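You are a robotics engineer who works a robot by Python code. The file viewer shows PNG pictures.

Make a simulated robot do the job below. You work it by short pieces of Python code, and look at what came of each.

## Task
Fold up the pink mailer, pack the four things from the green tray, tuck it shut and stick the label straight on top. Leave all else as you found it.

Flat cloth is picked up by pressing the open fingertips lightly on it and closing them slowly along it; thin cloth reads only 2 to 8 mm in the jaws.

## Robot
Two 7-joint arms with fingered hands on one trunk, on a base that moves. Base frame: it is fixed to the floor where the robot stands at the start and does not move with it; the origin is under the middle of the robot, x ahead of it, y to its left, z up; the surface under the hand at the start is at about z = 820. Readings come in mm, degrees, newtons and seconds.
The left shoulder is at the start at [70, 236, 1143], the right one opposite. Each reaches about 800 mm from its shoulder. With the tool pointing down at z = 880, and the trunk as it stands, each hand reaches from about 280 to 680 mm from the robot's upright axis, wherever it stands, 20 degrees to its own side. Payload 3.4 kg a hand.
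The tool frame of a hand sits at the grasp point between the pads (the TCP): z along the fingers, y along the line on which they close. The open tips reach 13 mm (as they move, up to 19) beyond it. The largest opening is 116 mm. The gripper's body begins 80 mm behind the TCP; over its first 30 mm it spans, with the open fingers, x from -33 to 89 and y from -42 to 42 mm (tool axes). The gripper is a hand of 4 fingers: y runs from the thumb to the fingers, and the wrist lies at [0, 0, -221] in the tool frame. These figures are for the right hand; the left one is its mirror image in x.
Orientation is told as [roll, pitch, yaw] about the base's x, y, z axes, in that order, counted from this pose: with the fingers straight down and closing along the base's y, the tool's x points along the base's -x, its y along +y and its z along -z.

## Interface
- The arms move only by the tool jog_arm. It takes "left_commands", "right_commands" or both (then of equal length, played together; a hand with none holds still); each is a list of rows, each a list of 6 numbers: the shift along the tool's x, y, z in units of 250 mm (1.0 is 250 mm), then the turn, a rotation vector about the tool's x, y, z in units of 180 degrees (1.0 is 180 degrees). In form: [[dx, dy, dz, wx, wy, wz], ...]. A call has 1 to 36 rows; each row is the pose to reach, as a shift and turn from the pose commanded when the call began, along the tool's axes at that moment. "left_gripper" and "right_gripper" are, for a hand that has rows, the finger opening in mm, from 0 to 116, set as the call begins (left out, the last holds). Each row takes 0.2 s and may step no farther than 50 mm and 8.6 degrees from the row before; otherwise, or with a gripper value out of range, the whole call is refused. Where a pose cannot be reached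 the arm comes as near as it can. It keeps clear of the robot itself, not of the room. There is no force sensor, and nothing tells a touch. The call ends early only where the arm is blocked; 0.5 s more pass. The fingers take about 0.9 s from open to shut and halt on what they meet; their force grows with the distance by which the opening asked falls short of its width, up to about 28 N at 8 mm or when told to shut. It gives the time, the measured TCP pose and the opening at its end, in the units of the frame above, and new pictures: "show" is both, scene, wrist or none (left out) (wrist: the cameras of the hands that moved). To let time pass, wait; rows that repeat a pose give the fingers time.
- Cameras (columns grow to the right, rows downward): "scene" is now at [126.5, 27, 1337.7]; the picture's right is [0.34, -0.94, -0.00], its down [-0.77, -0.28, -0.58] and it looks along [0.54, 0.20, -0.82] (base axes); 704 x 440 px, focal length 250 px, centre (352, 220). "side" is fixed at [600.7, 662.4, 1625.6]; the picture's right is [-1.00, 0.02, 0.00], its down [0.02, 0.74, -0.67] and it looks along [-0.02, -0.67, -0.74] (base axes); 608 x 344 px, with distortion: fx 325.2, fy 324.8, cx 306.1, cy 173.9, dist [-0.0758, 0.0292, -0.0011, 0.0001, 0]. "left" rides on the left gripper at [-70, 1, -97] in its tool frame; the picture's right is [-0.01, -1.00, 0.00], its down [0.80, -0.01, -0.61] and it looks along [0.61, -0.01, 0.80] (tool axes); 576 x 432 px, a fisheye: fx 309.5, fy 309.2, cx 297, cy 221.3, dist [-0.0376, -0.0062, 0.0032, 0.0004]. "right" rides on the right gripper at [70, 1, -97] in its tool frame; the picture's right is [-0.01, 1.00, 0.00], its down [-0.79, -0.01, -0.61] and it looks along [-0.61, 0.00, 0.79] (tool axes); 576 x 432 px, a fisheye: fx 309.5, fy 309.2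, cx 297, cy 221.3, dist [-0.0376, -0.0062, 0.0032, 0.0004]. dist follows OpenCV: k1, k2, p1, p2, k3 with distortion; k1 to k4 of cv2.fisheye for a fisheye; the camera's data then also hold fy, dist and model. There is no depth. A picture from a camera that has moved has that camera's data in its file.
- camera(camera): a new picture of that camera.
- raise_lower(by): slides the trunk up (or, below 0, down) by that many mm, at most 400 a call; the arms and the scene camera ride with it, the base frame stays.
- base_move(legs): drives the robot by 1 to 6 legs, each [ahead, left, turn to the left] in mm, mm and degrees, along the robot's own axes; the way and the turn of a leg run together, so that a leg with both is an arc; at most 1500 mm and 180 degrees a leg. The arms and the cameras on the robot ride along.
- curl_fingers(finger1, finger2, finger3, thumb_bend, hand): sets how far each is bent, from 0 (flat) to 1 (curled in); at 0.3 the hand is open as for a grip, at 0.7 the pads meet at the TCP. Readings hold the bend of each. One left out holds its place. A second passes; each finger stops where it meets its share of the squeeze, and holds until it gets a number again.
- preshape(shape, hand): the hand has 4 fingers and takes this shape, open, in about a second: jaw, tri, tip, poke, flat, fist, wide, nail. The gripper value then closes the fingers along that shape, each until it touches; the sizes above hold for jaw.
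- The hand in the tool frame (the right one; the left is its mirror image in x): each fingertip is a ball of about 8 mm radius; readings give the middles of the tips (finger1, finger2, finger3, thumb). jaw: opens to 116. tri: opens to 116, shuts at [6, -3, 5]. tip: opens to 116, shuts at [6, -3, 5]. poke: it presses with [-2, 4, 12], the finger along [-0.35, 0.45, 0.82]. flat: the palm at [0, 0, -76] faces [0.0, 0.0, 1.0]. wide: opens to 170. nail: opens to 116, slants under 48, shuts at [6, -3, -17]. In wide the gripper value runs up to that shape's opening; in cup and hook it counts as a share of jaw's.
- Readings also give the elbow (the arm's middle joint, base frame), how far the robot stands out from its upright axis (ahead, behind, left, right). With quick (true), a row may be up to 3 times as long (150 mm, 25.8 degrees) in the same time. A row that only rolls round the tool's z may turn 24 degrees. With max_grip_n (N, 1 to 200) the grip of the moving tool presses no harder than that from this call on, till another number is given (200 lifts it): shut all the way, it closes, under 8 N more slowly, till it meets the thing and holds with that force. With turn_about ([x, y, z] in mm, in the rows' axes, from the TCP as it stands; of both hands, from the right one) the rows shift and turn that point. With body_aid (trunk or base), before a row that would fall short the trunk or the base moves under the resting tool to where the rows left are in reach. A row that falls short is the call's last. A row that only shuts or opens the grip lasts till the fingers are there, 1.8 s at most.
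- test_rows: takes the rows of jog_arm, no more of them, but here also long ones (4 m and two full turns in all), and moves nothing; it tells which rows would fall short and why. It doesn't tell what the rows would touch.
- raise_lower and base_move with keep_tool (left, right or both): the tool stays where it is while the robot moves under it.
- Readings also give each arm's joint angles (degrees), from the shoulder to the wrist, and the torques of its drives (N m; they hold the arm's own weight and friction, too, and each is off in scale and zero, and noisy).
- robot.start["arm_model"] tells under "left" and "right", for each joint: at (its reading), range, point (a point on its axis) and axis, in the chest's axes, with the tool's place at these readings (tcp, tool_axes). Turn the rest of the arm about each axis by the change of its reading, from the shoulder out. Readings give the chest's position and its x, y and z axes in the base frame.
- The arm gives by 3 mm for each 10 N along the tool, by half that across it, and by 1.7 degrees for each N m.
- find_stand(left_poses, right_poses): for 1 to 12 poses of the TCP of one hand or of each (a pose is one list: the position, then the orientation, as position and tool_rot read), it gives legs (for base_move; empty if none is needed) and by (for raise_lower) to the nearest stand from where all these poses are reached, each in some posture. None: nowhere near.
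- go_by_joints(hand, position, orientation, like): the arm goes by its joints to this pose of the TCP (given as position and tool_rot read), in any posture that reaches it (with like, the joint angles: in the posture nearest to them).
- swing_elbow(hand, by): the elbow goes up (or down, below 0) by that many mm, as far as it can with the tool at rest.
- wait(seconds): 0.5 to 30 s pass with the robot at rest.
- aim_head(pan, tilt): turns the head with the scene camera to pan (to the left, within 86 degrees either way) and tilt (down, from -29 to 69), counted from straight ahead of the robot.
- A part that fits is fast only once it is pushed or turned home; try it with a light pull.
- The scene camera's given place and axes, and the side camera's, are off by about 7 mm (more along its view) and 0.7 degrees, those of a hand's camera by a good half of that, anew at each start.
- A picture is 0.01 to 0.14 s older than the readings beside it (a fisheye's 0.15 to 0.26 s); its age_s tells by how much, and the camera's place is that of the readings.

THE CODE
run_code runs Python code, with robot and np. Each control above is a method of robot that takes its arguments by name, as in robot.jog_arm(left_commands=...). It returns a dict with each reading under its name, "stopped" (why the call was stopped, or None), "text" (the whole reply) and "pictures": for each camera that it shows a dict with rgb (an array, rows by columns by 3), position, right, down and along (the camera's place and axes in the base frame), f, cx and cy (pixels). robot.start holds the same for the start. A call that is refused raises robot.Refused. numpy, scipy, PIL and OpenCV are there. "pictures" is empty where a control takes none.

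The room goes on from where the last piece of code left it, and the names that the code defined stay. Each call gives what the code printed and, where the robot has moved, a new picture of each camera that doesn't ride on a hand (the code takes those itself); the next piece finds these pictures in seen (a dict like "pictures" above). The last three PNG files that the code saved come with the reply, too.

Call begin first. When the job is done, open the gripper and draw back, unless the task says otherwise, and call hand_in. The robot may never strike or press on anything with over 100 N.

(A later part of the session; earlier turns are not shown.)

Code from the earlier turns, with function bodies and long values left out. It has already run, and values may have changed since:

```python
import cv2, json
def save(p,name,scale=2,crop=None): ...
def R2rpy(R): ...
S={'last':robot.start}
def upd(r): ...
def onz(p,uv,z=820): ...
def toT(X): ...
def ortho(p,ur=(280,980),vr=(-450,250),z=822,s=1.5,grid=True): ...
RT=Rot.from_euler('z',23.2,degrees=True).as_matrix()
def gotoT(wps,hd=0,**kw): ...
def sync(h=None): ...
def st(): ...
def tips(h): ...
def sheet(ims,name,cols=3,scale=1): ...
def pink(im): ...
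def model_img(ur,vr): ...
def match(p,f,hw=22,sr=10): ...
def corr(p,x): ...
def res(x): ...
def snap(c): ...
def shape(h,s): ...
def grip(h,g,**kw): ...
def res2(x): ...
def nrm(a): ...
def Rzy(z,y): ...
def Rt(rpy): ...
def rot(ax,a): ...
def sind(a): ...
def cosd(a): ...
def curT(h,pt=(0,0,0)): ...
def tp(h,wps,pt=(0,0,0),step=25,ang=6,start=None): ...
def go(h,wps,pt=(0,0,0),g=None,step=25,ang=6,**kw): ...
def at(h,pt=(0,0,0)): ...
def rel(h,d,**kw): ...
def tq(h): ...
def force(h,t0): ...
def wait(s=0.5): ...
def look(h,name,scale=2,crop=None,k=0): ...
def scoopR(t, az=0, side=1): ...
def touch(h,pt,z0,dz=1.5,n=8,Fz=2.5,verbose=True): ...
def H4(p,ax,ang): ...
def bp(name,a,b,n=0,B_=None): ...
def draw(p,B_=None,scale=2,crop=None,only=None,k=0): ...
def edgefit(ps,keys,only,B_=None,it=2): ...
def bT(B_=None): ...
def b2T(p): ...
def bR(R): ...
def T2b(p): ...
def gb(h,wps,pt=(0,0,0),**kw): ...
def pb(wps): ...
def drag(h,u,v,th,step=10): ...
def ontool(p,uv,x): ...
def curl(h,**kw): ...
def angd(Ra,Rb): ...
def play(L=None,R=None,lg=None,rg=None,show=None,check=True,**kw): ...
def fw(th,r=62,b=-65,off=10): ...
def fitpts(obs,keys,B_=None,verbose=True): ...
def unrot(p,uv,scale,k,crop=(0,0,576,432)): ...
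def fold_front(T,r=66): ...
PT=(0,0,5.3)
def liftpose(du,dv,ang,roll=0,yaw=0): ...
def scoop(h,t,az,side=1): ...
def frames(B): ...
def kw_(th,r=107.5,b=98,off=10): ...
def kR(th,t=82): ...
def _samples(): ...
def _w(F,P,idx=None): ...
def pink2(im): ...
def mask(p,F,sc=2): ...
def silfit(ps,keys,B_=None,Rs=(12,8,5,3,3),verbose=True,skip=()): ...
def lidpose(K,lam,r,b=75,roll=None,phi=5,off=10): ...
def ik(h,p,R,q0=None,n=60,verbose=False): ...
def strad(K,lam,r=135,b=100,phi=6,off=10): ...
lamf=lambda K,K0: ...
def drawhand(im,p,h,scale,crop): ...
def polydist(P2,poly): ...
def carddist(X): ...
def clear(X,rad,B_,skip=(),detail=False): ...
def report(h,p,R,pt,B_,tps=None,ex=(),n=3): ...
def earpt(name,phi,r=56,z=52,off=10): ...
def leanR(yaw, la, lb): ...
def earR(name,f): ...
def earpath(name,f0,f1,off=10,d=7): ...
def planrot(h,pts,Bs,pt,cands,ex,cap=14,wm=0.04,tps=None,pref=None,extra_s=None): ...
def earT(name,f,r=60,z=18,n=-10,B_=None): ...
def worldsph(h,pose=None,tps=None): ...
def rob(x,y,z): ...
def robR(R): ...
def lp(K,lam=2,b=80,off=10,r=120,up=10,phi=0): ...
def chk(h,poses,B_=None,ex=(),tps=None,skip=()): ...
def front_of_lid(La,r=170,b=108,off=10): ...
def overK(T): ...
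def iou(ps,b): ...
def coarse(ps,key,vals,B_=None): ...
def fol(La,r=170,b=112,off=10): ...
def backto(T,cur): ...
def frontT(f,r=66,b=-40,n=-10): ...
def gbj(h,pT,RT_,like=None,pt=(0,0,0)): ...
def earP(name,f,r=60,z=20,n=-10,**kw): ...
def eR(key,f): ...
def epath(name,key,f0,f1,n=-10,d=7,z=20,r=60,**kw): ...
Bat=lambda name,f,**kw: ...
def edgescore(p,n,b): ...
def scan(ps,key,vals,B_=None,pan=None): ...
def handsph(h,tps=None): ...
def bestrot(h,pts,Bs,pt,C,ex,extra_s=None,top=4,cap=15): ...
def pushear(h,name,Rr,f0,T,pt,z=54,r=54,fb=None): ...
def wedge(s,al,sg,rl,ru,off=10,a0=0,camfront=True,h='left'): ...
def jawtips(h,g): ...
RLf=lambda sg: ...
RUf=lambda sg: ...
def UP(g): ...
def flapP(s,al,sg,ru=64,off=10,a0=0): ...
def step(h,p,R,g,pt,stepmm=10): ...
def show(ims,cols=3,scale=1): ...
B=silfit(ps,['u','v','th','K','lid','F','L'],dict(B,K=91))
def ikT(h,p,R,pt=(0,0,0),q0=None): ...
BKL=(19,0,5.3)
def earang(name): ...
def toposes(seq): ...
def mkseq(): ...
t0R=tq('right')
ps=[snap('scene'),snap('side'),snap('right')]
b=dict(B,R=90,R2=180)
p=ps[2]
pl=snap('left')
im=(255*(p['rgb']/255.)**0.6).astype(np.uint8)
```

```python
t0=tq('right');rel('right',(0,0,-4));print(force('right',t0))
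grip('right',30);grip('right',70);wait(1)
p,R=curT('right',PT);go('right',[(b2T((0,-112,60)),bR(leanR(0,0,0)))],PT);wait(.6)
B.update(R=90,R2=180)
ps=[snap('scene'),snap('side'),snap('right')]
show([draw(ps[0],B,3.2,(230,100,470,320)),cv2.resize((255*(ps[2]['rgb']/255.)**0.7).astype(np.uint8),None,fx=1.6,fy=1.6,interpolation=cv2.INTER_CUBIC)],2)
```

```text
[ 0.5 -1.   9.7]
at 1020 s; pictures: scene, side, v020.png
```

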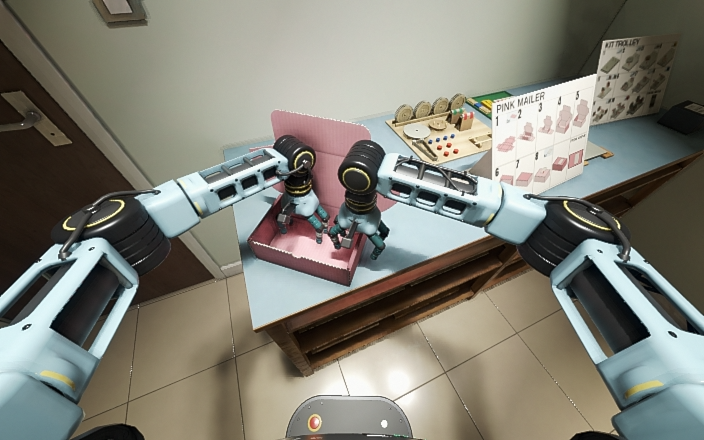

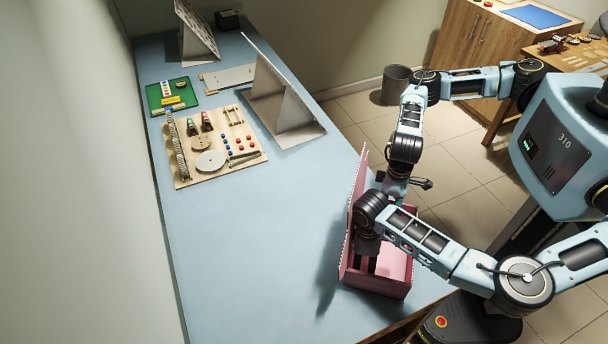

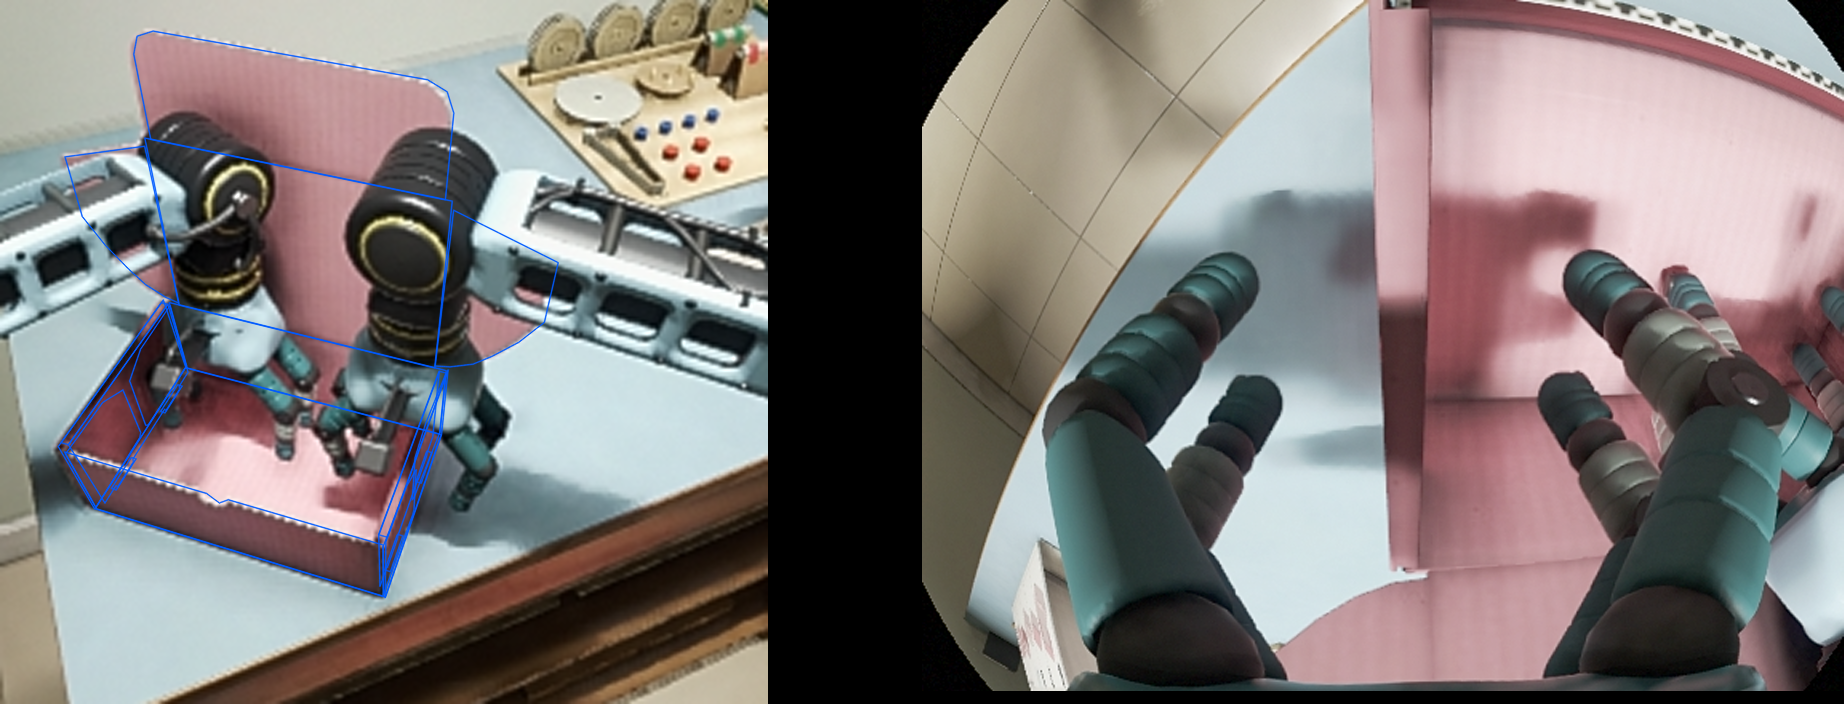

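```python
p,R=curT('left',BKL);go('left',[(p,bR(leanR(180,0,0)))],BKL,ang=2)
gb('left',[((20,42,30),None),((0,30,120),leanR(180,-5,0))],PT)
go('left',[((330,290,1000),Rt((0,0,170)))],PT)
gb('right',[((0,-114.5,45),leanR(0,0,0))],PT)
grip('right',0,max_grip_n=20);print(S['last']['right_gripper_width'],T2b(tips('right')).round(1))
rel('right',(0,0,-0.5))
P=[(b2T((0,-114.5,45)),None)]
drag('right',455,65,-20);drag('right',450,70,0)
grip('right',60);gb('right',[((0,-114.5,120),None)],PT)
ps=[snap('scene'),snap('side')]
b=silfit(ps,['u','v','th','K','F','lid','L','R'],dict(B,K=89,lid=0));st()
show([draw(ps[0],b,3,(200,60,500,330)),draw(ps[1],b,3,(220,90,520,340))],2)
```

```text
5.3 [[ -19.3 -103.9   46.4]
 [  17.4 -103.8   47.1]
 [  18.9 -123.7   46.8]
 [ -19.7 -123.8   47. ]]
u=453.2(0.3) v=74.2(0.3) th=-1.9(0.1) K=89.3(0.5) F=86.8(0.5) lid=-1.1(0.8) L=89.7(0.4) R=87.6(0.5) n [368, 341]
left [ 330.4  289.7 1004.4] [ 1.0e-01 -1.0e-01  1.7e+02] jaw 84.1 err [ 0.4 -0.3 -0.9] q [ 81  86 -61 144 -74 102 163] elb [ 263.  580. 1153.]
right [449.8 -44.9 947.9] [-0.1  0.1 -0.2] jaw 59.5 err [-0.2 -0.4  1.3] q [ 86   4 -80  61  82 -97 -57] elb [ 175. -187. 1138.]
t 1038.0 base [-50. 161.] -24.0 chest z 1150.3
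at 1038 s; pictures: scene, side, v021.png
```

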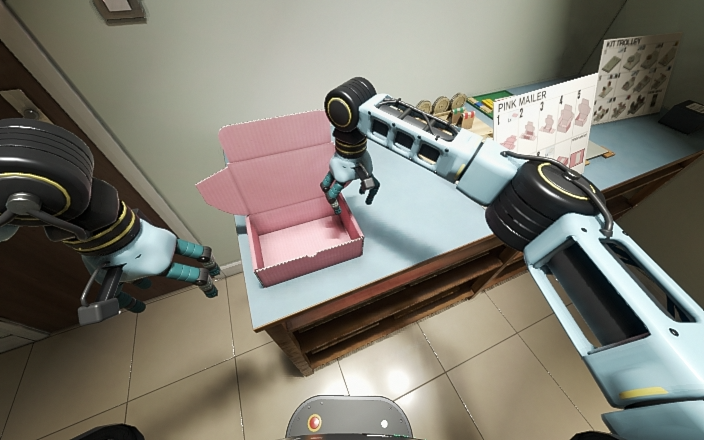

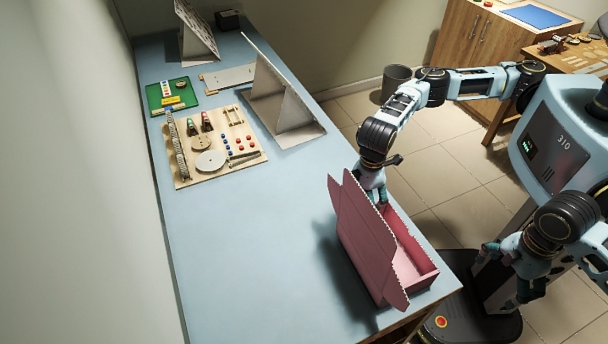

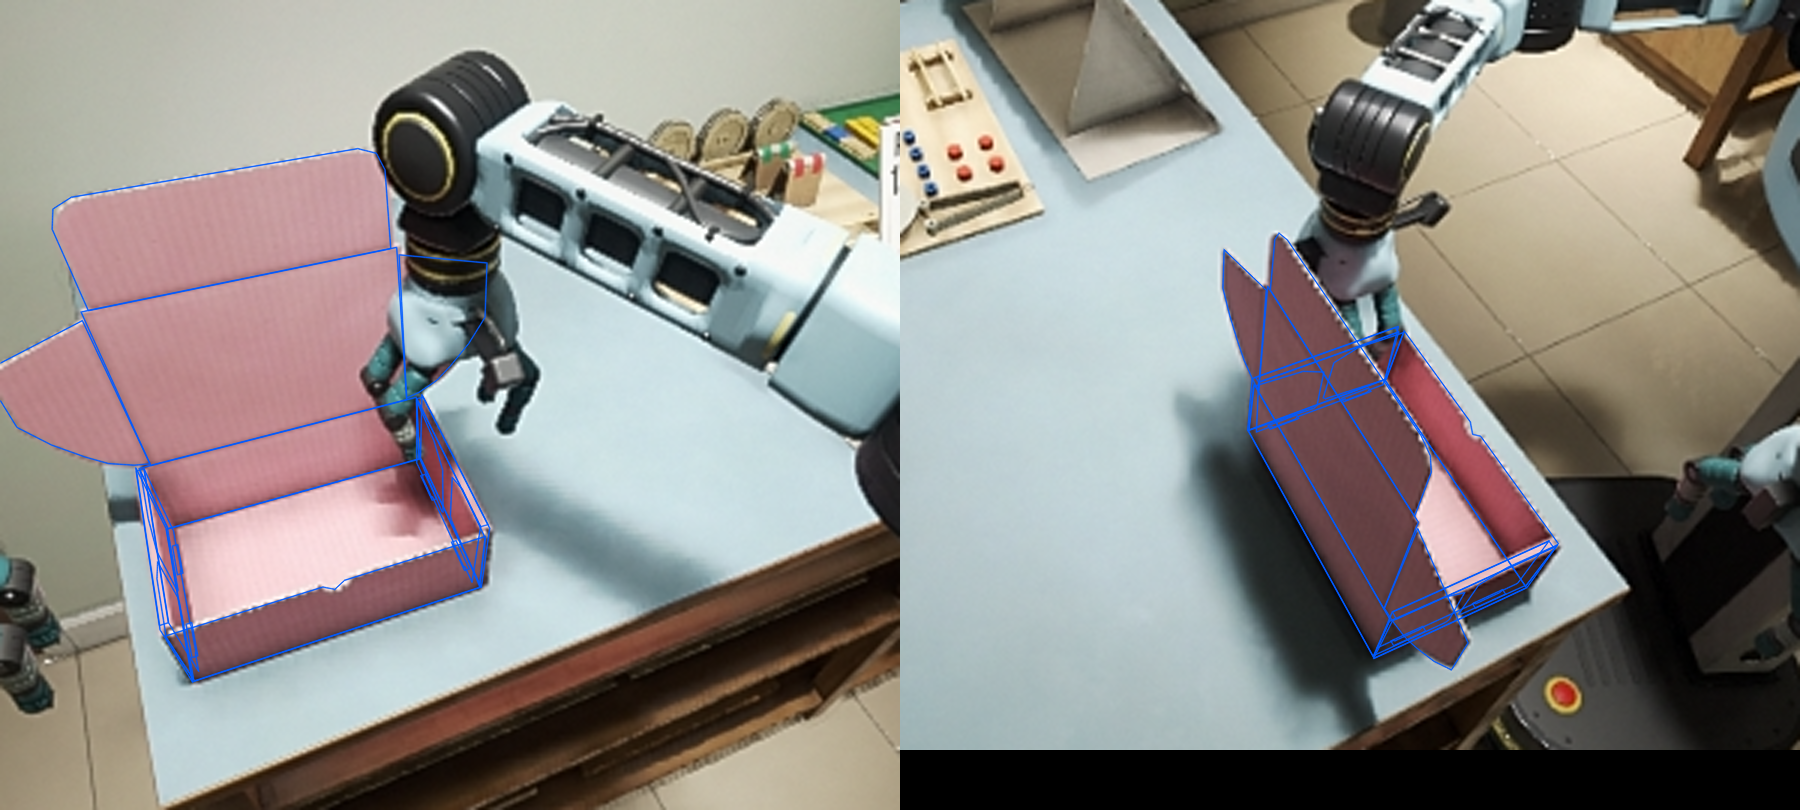

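```python
B.update(b)
gb('right',[((-20,-10,100),leanR(0,-5,0))],PT,g=116);wait(.6)
p=snap('right')
b=silfit([snap('scene'),snap('side'),p],['u','v','th','K','F','lid','L','R'])
im=(255*(p['rgb']/255.)**0.7).astype(np.uint8)
show([cv2.resize(im,None,fx=2,fy=2,interpolation=cv2.INTER_CUBIC),draw(p,b,2)],2)
```

```text
u=450.9(0.2) v=73.8(0.3) th=-1.7(0.1) K=88.7(0.5) F=88.7(0.3) lid=-1.1(0.7) L=89.1(0.3) R=88.2(0.3) n [353, 346, 221]
at 1040 s; pictures: scene, side
```

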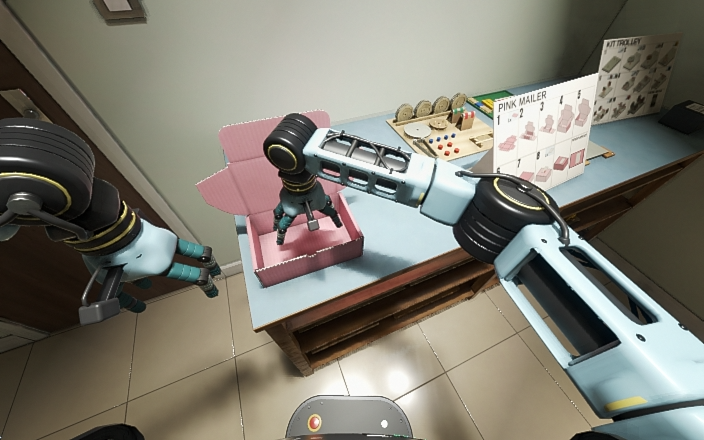

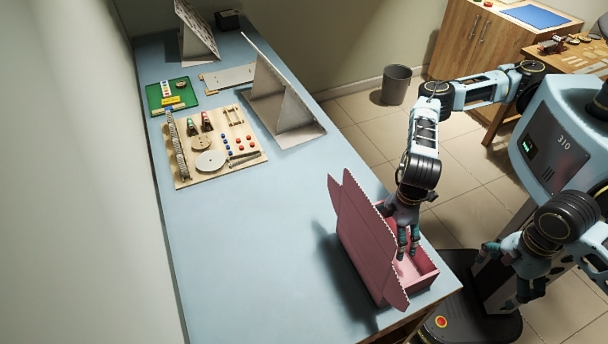

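View /workdir/runs/start0/v022.png

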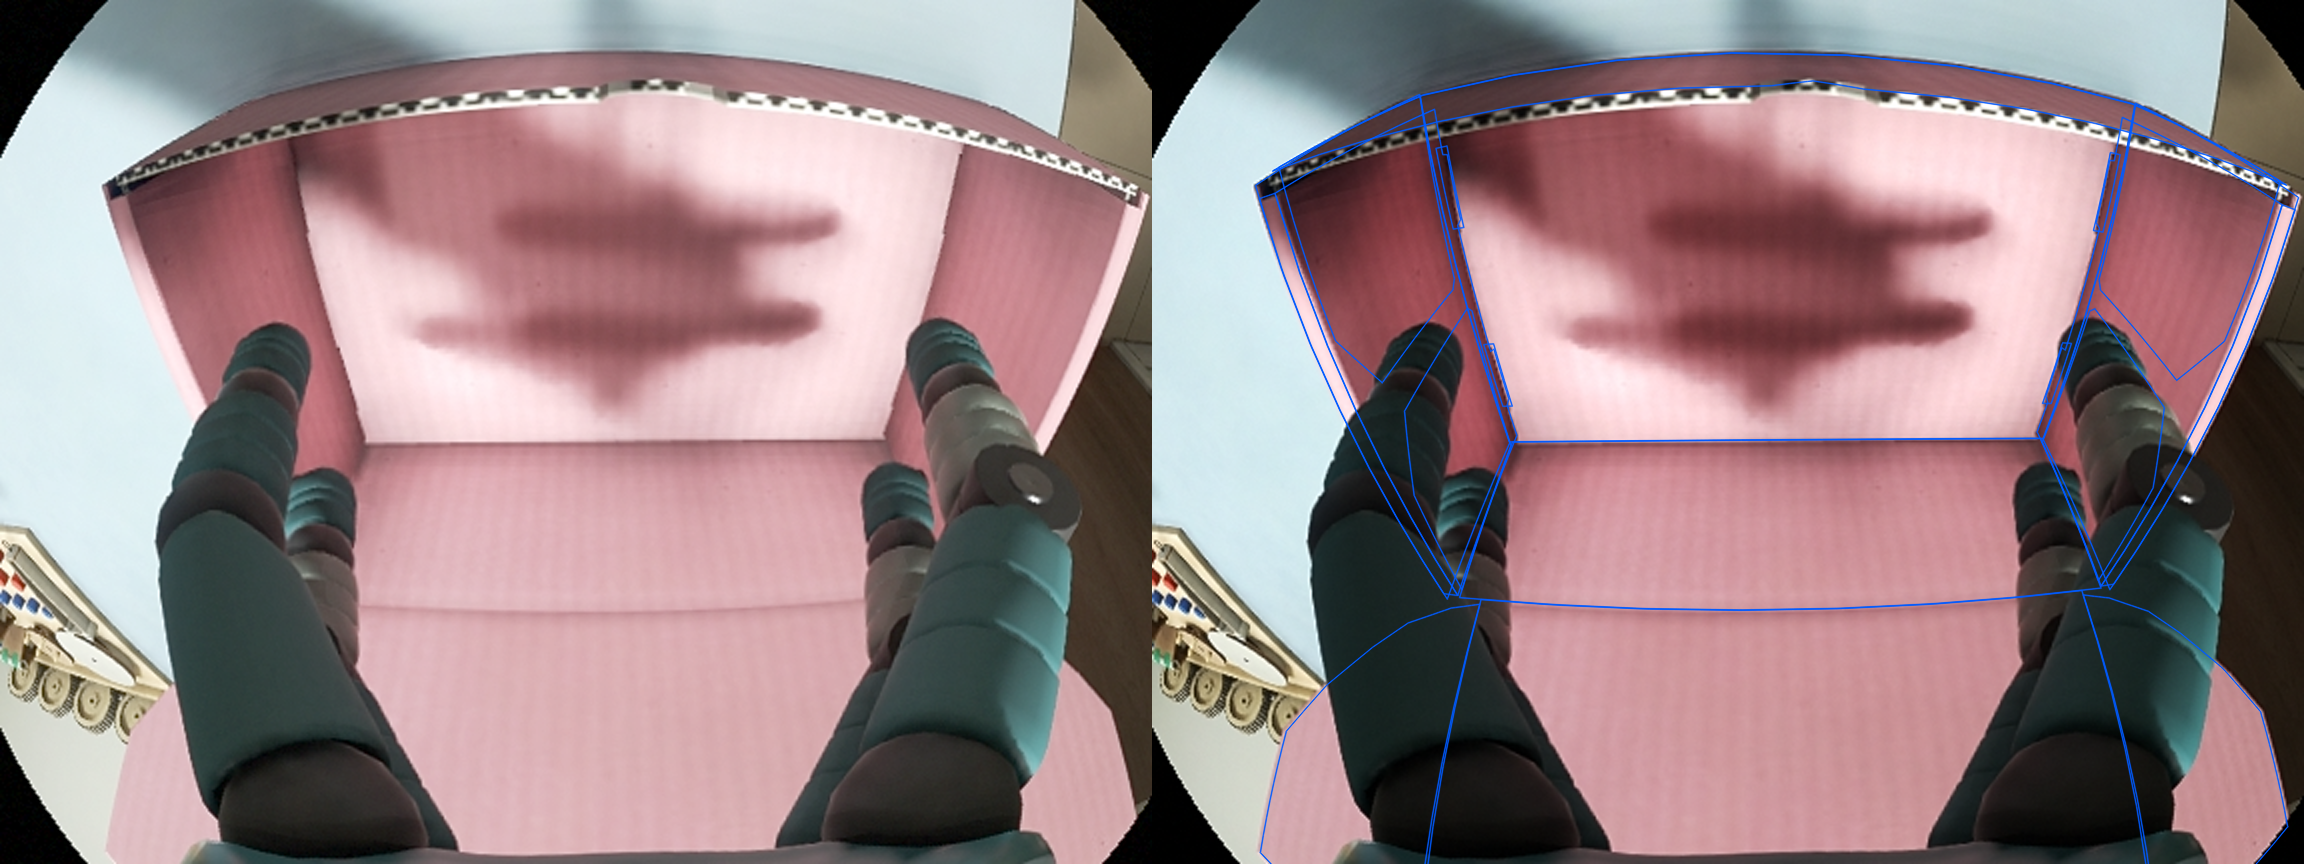

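```python
B.update(b)
gb('right',[((-40,-30,150),None)],PT,g=80)
def park(h,z=1020,x=340,y=270):
    s=1 if h=='left' else -1
    return go(h,[(rob(x,s*y,z),robR(Rt((0,0,170 if h=='left' else 10))))])
park('right');park('left')
gotoT([(-200,130,-24),(-200,130,0),(-200,-980,0),(-120,-980,0)])
r=upd(robot.raise_lower(by=150));sync();r=upd(robot.aim_head(pan=0,tilt=35));st()
p=snap('scene');show([cv2.resize(p['rgb'],None,fx=2.4,fy=2.4,interpolation=cv2.INTER_CUBIC)],1)
```

```text
left [ 218.7 -710.5 1171.2] [1.000e-01 0.000e+00 1.694e+02] jaw 84.1 err [ 0.3 -0.9  1.1] q [ 83  77 -63 133 -77 106 137] elb [  37. -477. 1304.]
right [  211.7 -1249.5  1169.9] [0.  0.2 9.3] jaw 78.4 err [-0.1  0.2  0.8] q [  85   79  -65  133  103 -105  -44] elb [   18. -1474.  1305.]
t 1061.0 base [-121. -973.] -0.4 chest z 1301.0
at 1061 s; pictures: scene, side, v023.png
```

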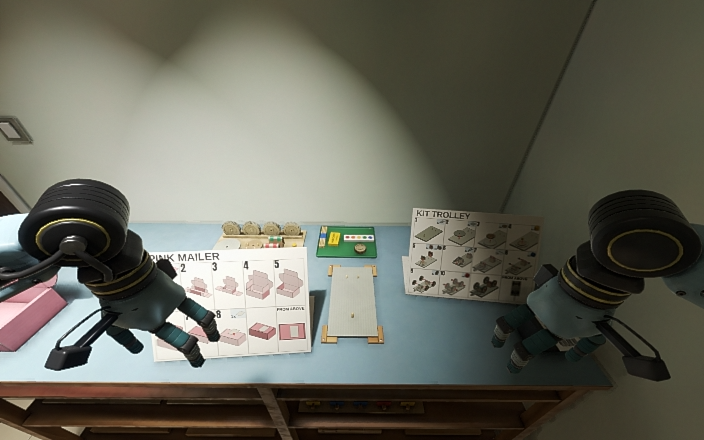

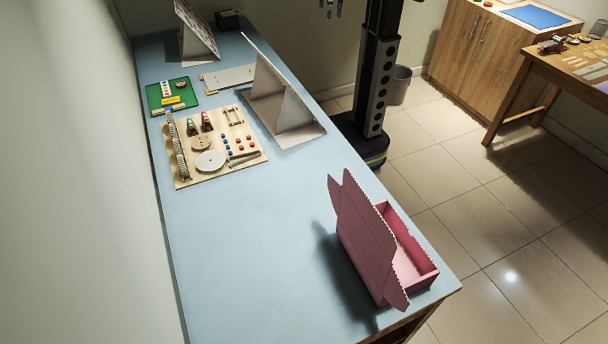

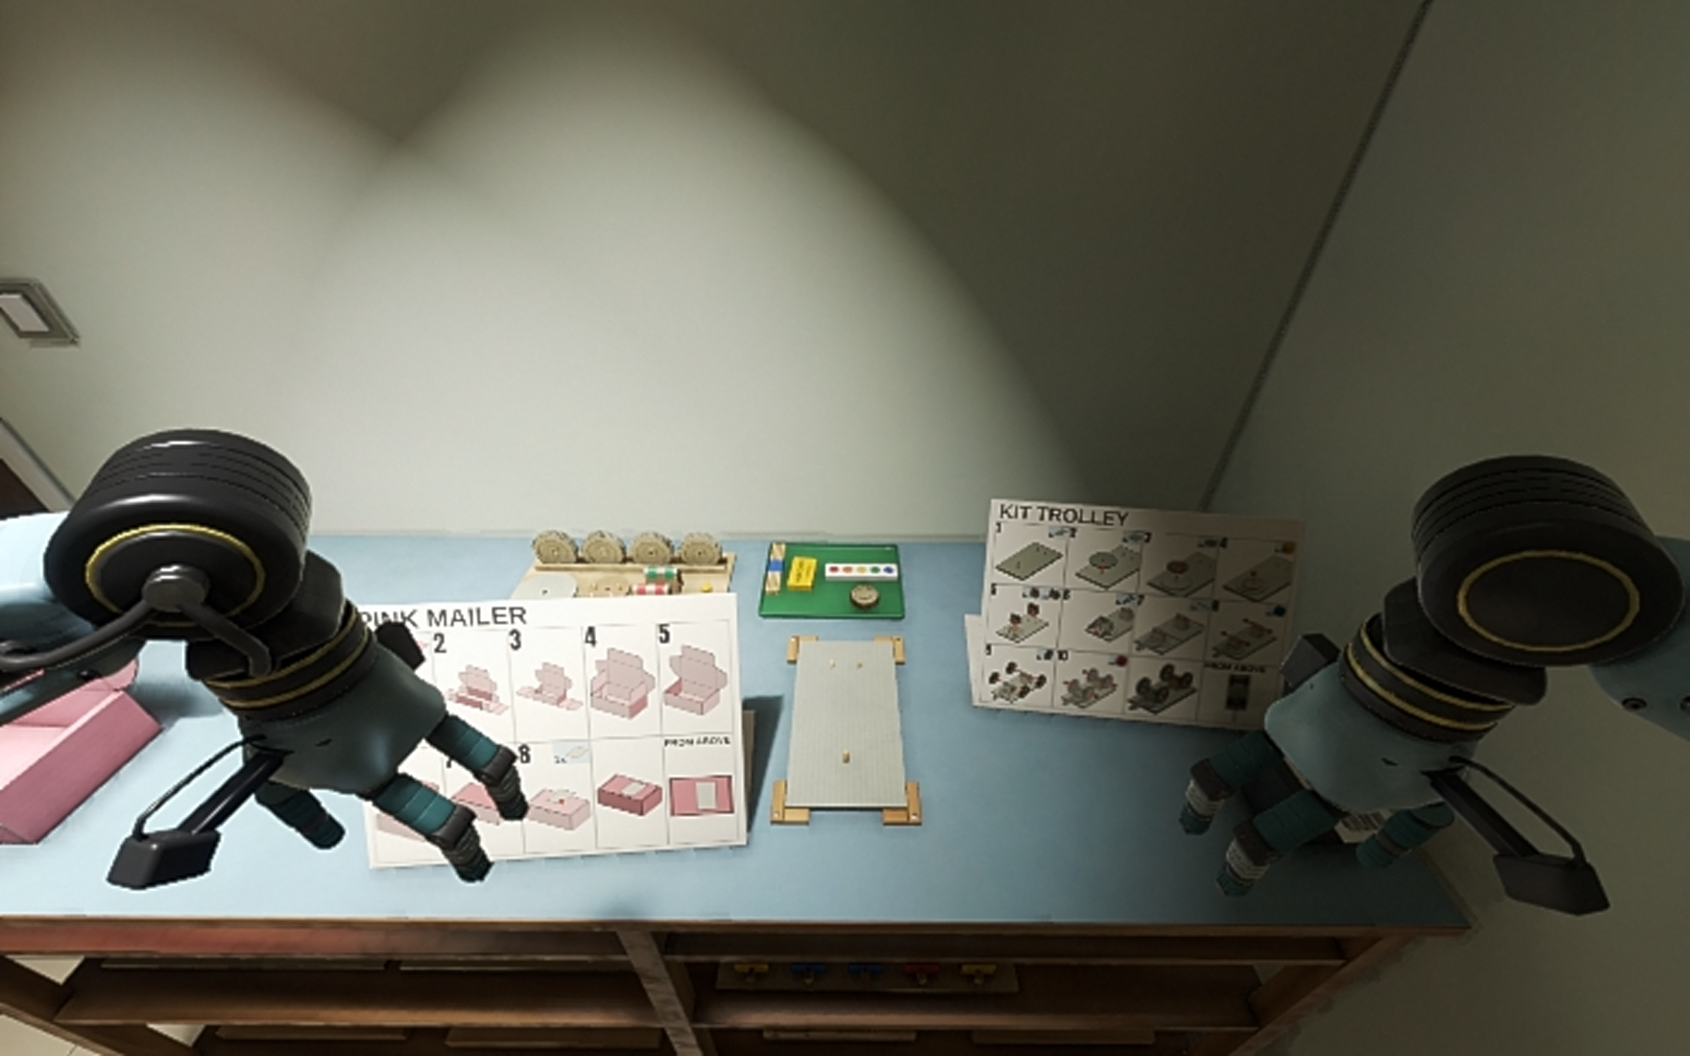

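```python
pS=p
for uv in [(768,545),(899,545),(904,617),(759,616),(972,706),(1285,730),(748,845),(370,866),(772,823),(921,824),(1470,928),(0,916)]:
    print(uv,toT(onz(pS,np.array(uv)/2.4-.3,822)).round())
ims=[];PBs=[]
for pan in (0,85,-85):
    upd(robot.aim_head(pan=pan,tilt=69));q=snap('scene');PBs.append(q)
    ims.append(ortho(q,ur=(-520,420),vr=(-1400,-550),z=200,s=0.9))
show(ims,3)
def P6(p,R): return [float(x) for x in RT@np.array(p,float)]+[float(x) for x in R2rpy(RT@R)]
for R in (leanR(90,-20,0),leanR(0,-20,0),leanR(0,0,0)):
    r=robot.find_stand(right_poses=[P6((880,-950,835),R)]);print(r['text'])
```

```text
(768, 545) [ 960. -830.  822.]
(899, 545) [  966. -1088.   822.]
(904, 617) [  763. -1082.   822.]
(759, 616) [ 761. -836.  822.]
(972, 706) [  579. -1167.   822.]
(1285, 730) [  544. -1604.   822.]
(748, 845) [ 377. -868.  822.]
(370, 866) [ 350. -444.  822.]
(772, 823) [ 404. -894.  822.]
(921, 824) [  404. -1075.   822.]
(1470, 928) [  295. -1655.   822.]
(0, 916) [297. -90. 822.]
legs: [[150.0, 75.0, 0.0], [0.0, 0.0, 60.0]]
by: -200.0
legs: [[150.0, 75.0, 0.0], [0.0, 0.0, 60.0]]
by: -200.0
legs: None
by: None
at 1067 s; pictures: scene, side
```

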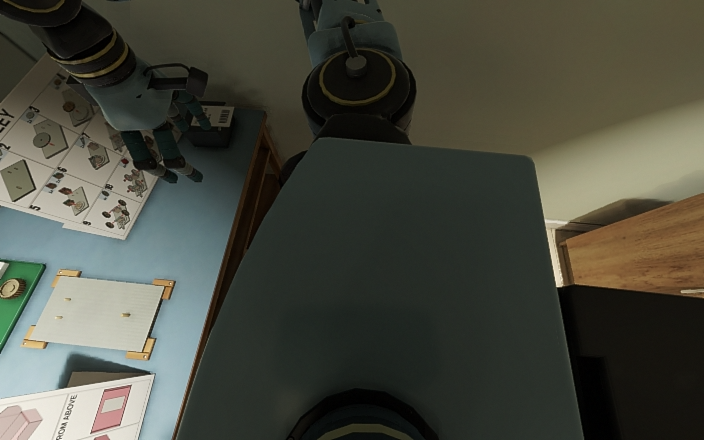

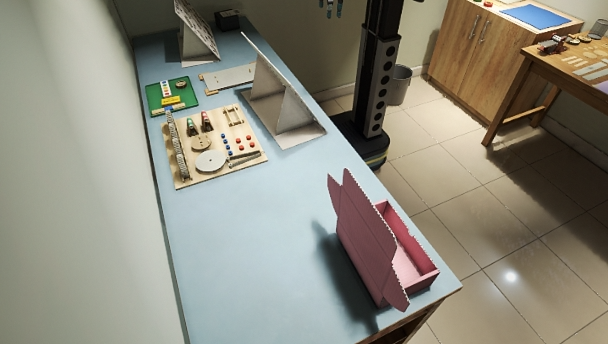

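View /workdir/runs/start0/v024.png

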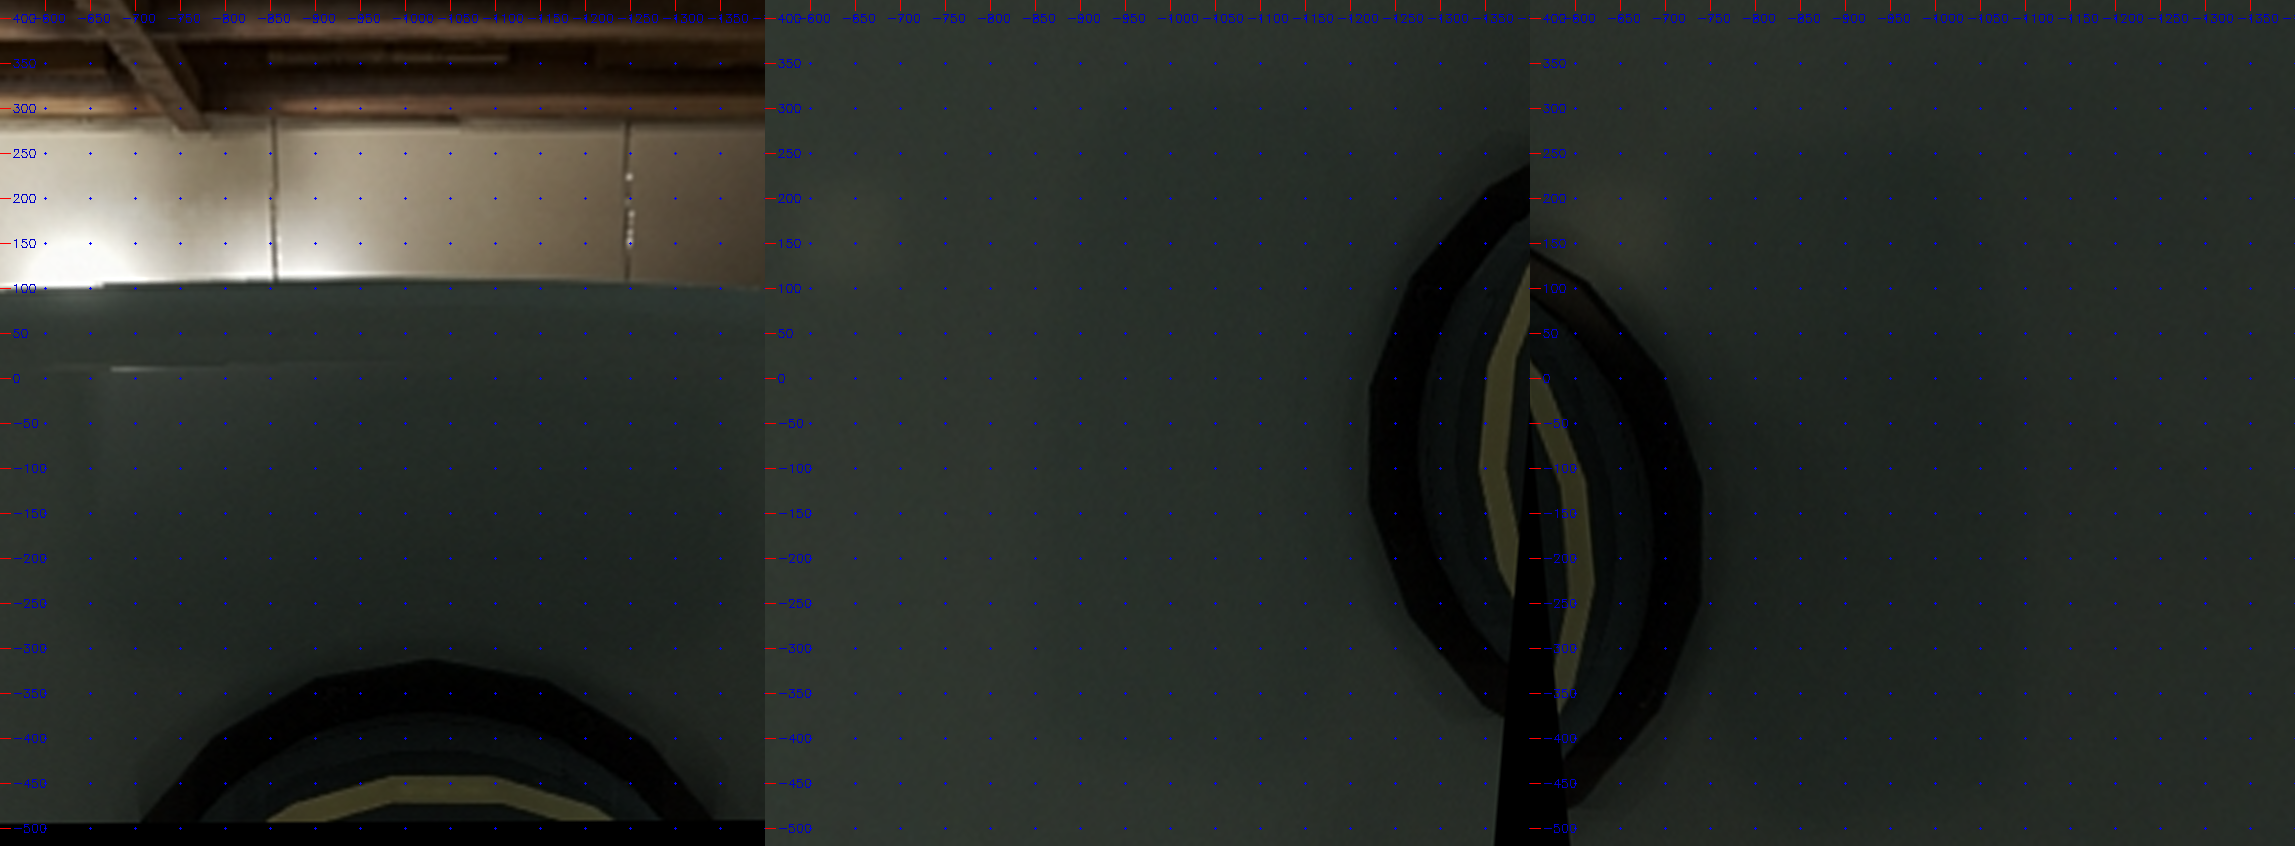

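```python
upd(robot.aim_head(pan=0,tilt=45));sync()
go('left',[(rob(340,200,1130),robR(Rt((0,0,150))))]);wait(.5)
pc=snap('left')
go('left',[(rob(340,250,1170),robR(Rt((0,0,80)))),(rob(340,250,1170),robR(Rt((0,0,20))))]);wait(.5)
q=snap('left')
show([cv2.resize(q['rgb'],None,fx=1.8,fy=1.8),ortho(q,ur=(-520,420),vr=(-1400,-550),z=200,s=0.9)],2)
save(np.ascontiguousarray(np.rot90(pc['rgb'],2)),'c.png',2.5)
```

```text
at 1077 s; pictures: scene, side, c.png
```

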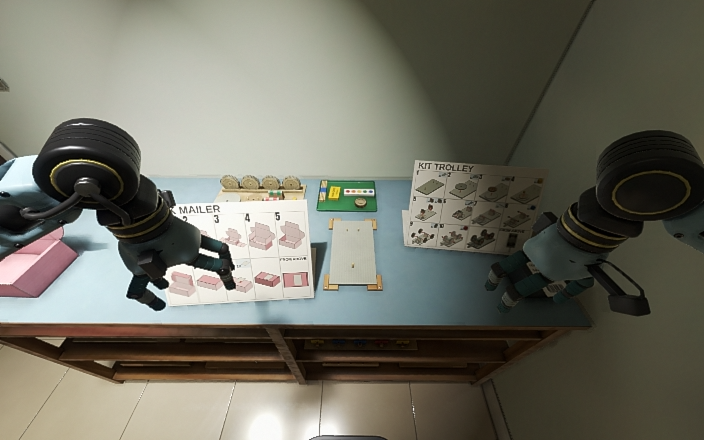

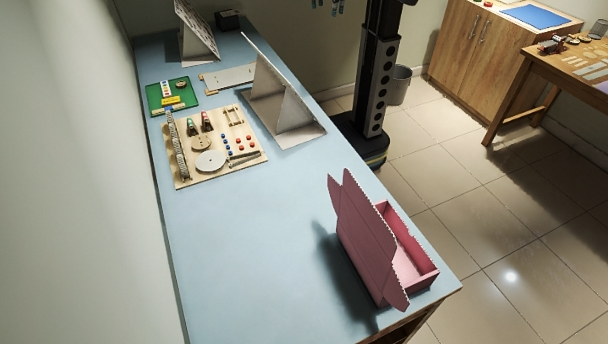

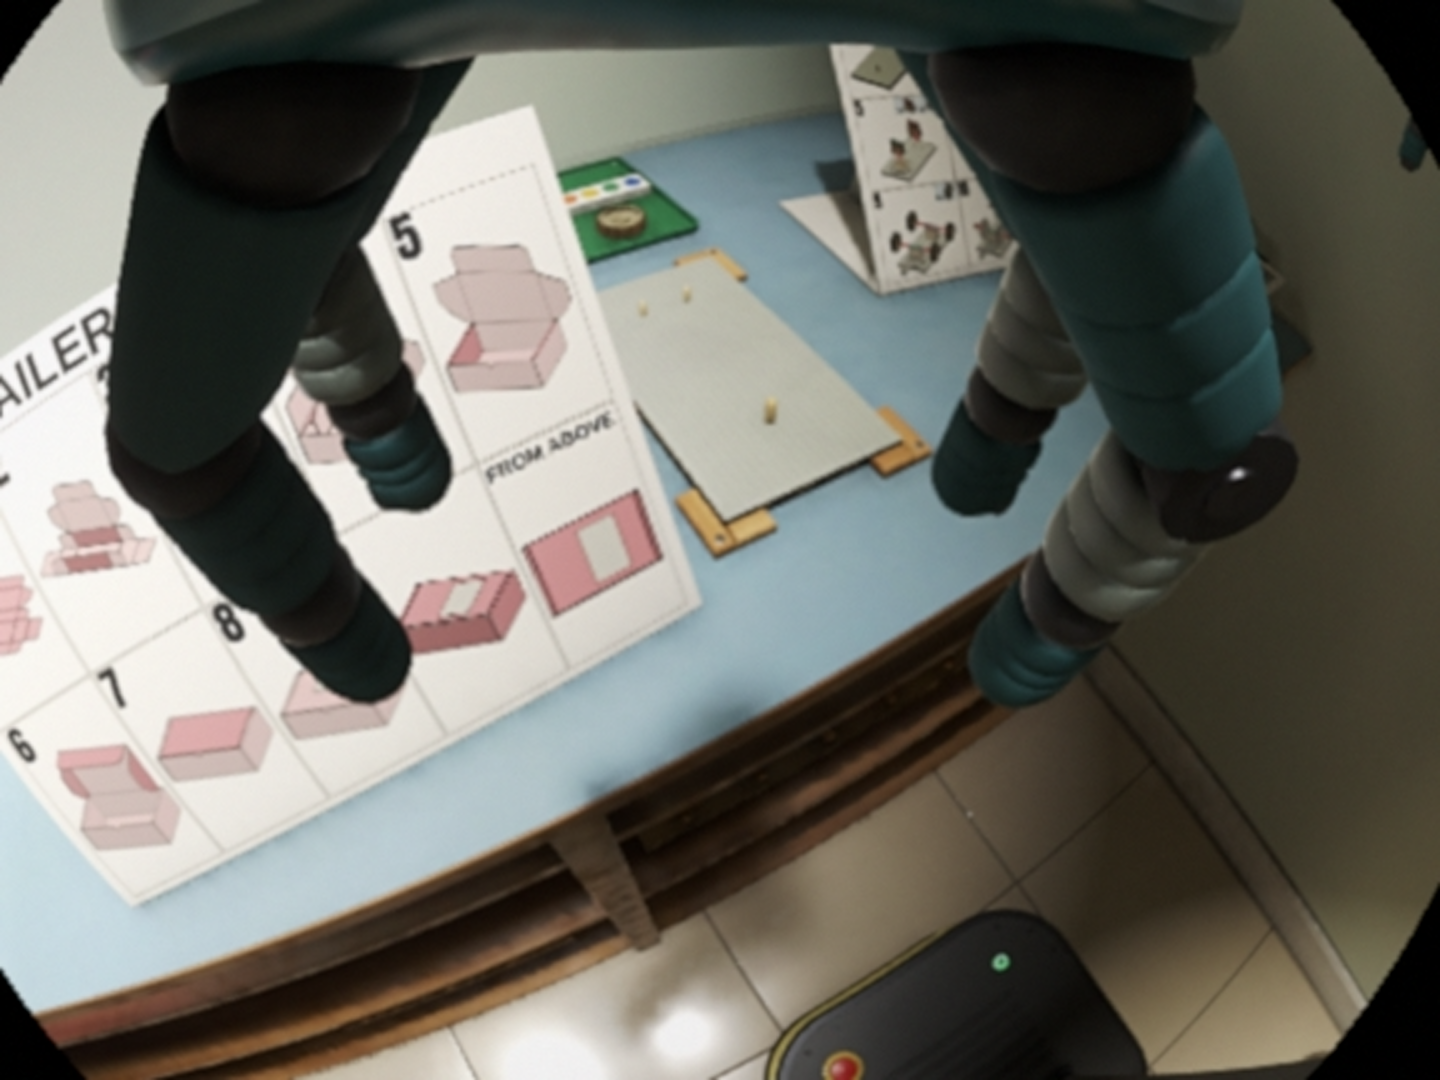

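View /workdir/runs/start0/v025.png

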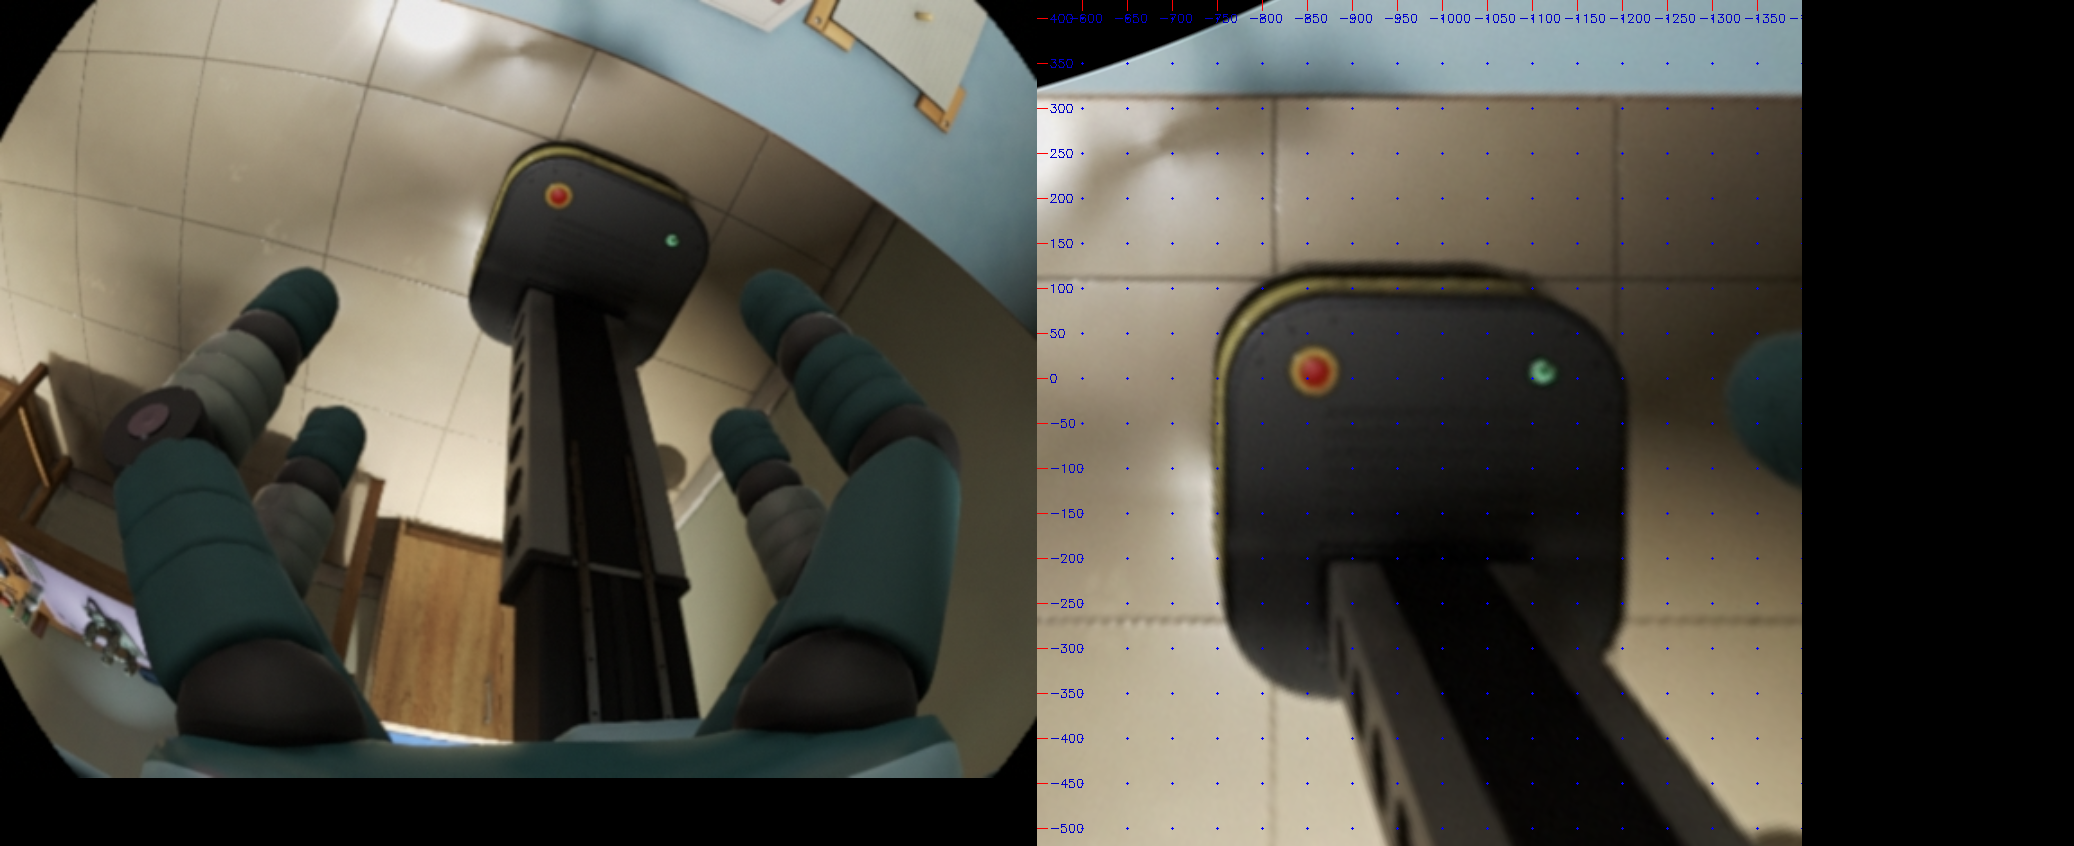

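```python
go('left',[(rob(340,270,1170),robR(Rt((0,0,100))))])
gotoT([(-121,-1110,0),(-121,-1110,90),(0,-1110,90)]);st()
gotoT([(50,-1110,90)]);st()
upd(robot.aim_head(pan=-75,tilt=38));sync()
print(S['last']['stands out'])
```

```text
left [-264.1 -769.5 1170.9] [ 1.000e-01 -2.000e-01 -1.705e+02] jaw 84.1 err [ 2.3 -1.1  0.3] q [ 75  76 -55 132 -79 107  67] elb [-497. -949. 1295.]
right [ 279.9 -778.2 1168. ] [-0.   0.2 99.3] jaw 78.4 err [ 2.   0.7 -1.1] q [  84   79  -65  134  103 -105  -44] elb [ 501. -971. 1307.]
t 1087.4 base [    2. -1113.] 89.3 chest z 1305.4
STOPPED stopped in leg 2: the robot was blocked; the commanded pose is now the measured one
left [-226.  -763.6 1171.2] [ 2.000e-01 -1.000e-01 -1.711e+02] jaw 84.1 err [ 0.6 -0.4  0.6] q [ 75  76 -55 132 -79 107  67] elb [-453. -942. 1298.]
right [ 316.8 -780.  1169. ] [ 0.1  0.2 98.6] jaw 78.4 err [-0.7  0.2 -0.1] q [  84   79  -65  134  103 -105  -44] elb [ 541. -975. 1311.]
t 1090.4 base [   41. -1114.] 88.8 chest z 1306.1
[415.0, 263.0, 566.0, 567.0]
at 1092 s; pictures: scene, side
```

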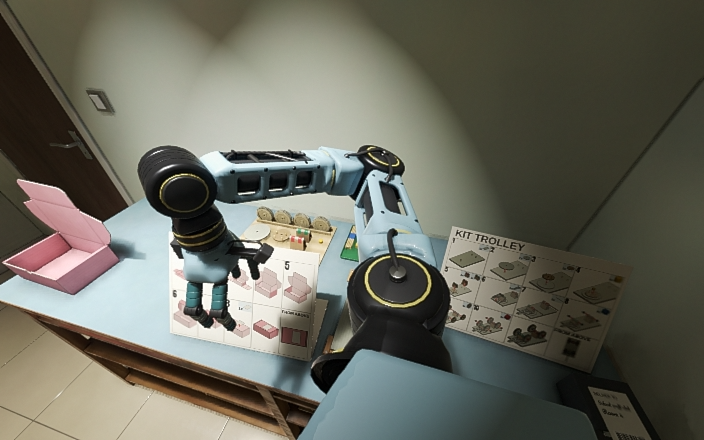

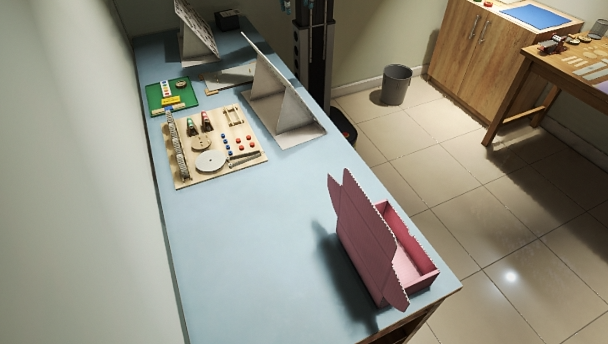

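```python
go('right',[((520,-900,1170),leanR(45,-5,0)),((700,-955,1120),leanR(0,-15,0))],PT,g=116);st()
upd(robot.raise_lower(by=-100));sync();st()
go('right',[((790,-955,960),leanR(0,-12,0))],PT);wait(.6);st()
pt1=snap('right')
show([np.ascontiguousarray(np.rot90(cv2.resize(pt1['rgb'],None,fx=2,fy=2,interpolation=cv2.INTER_CUBIC),2)),ortho(pt1,(730,1000),(-1110,-800),830,3.2)],2)
```

```text
left [-225.7 -763.9 1171.7] [   0.2   -0.2 -171.1] jaw 84.1 err [ 1.  -0.7  1.1] q [ 74  76 -55 132 -79 107  67] elb [-455. -940. 1298.]
right [ 698.3 -955.8 1124.4] [ -0.2 -14.9  -0. ] jaw 116.0 err [-0.3 -0.8 -0.7] q [ 82 134 -82 110  82 -84 -24] elb [  487. -1219.  1335.]
t 1097.3 base [   41. -1114.] 88.8 chest z 1306.8
left [-226.2 -761.7 1072.7] [ 2.000e-01 -1.000e-01 -1.711e+02] jaw 84.1 err [0.5 1.5 2.1] q [ 76  76 -56 132 -78 107  67] elb [-455. -942. 1197.]
right [ 698.4 -955.7 1025.7] [ -0.2 -14.9  -0. ] jaw 116.0 err [-0.5 -0.   1.8] q [ 82 134 -81 110  82 -85 -24] elb [  487. -1219.  1230.]
t 1099.0 base [   41. -1114.] 88.8 chest z 1203.8
left [-225.9 -764.3 1071.1] [   0.2   -0.2 -171.1] jaw 84.1 err [ 0.8 -1.2  0.5] q [ 76  76 -56 132 -78 107  67] elb [-455. -942. 1197.]
right [ 789.3 -953.7  964.7] [ -0.3 -12.1  -0.2] jaw 116.0 err [ 0.4  1.3 -0.5] q [ 83 120 -92  81  85 -75 -39] elb [  522. -1162.  1218.]
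t 1101.3 base [   41. -1114.] 88.8 chest z 1204.0
at 1101 s; pictures: scene, side
```

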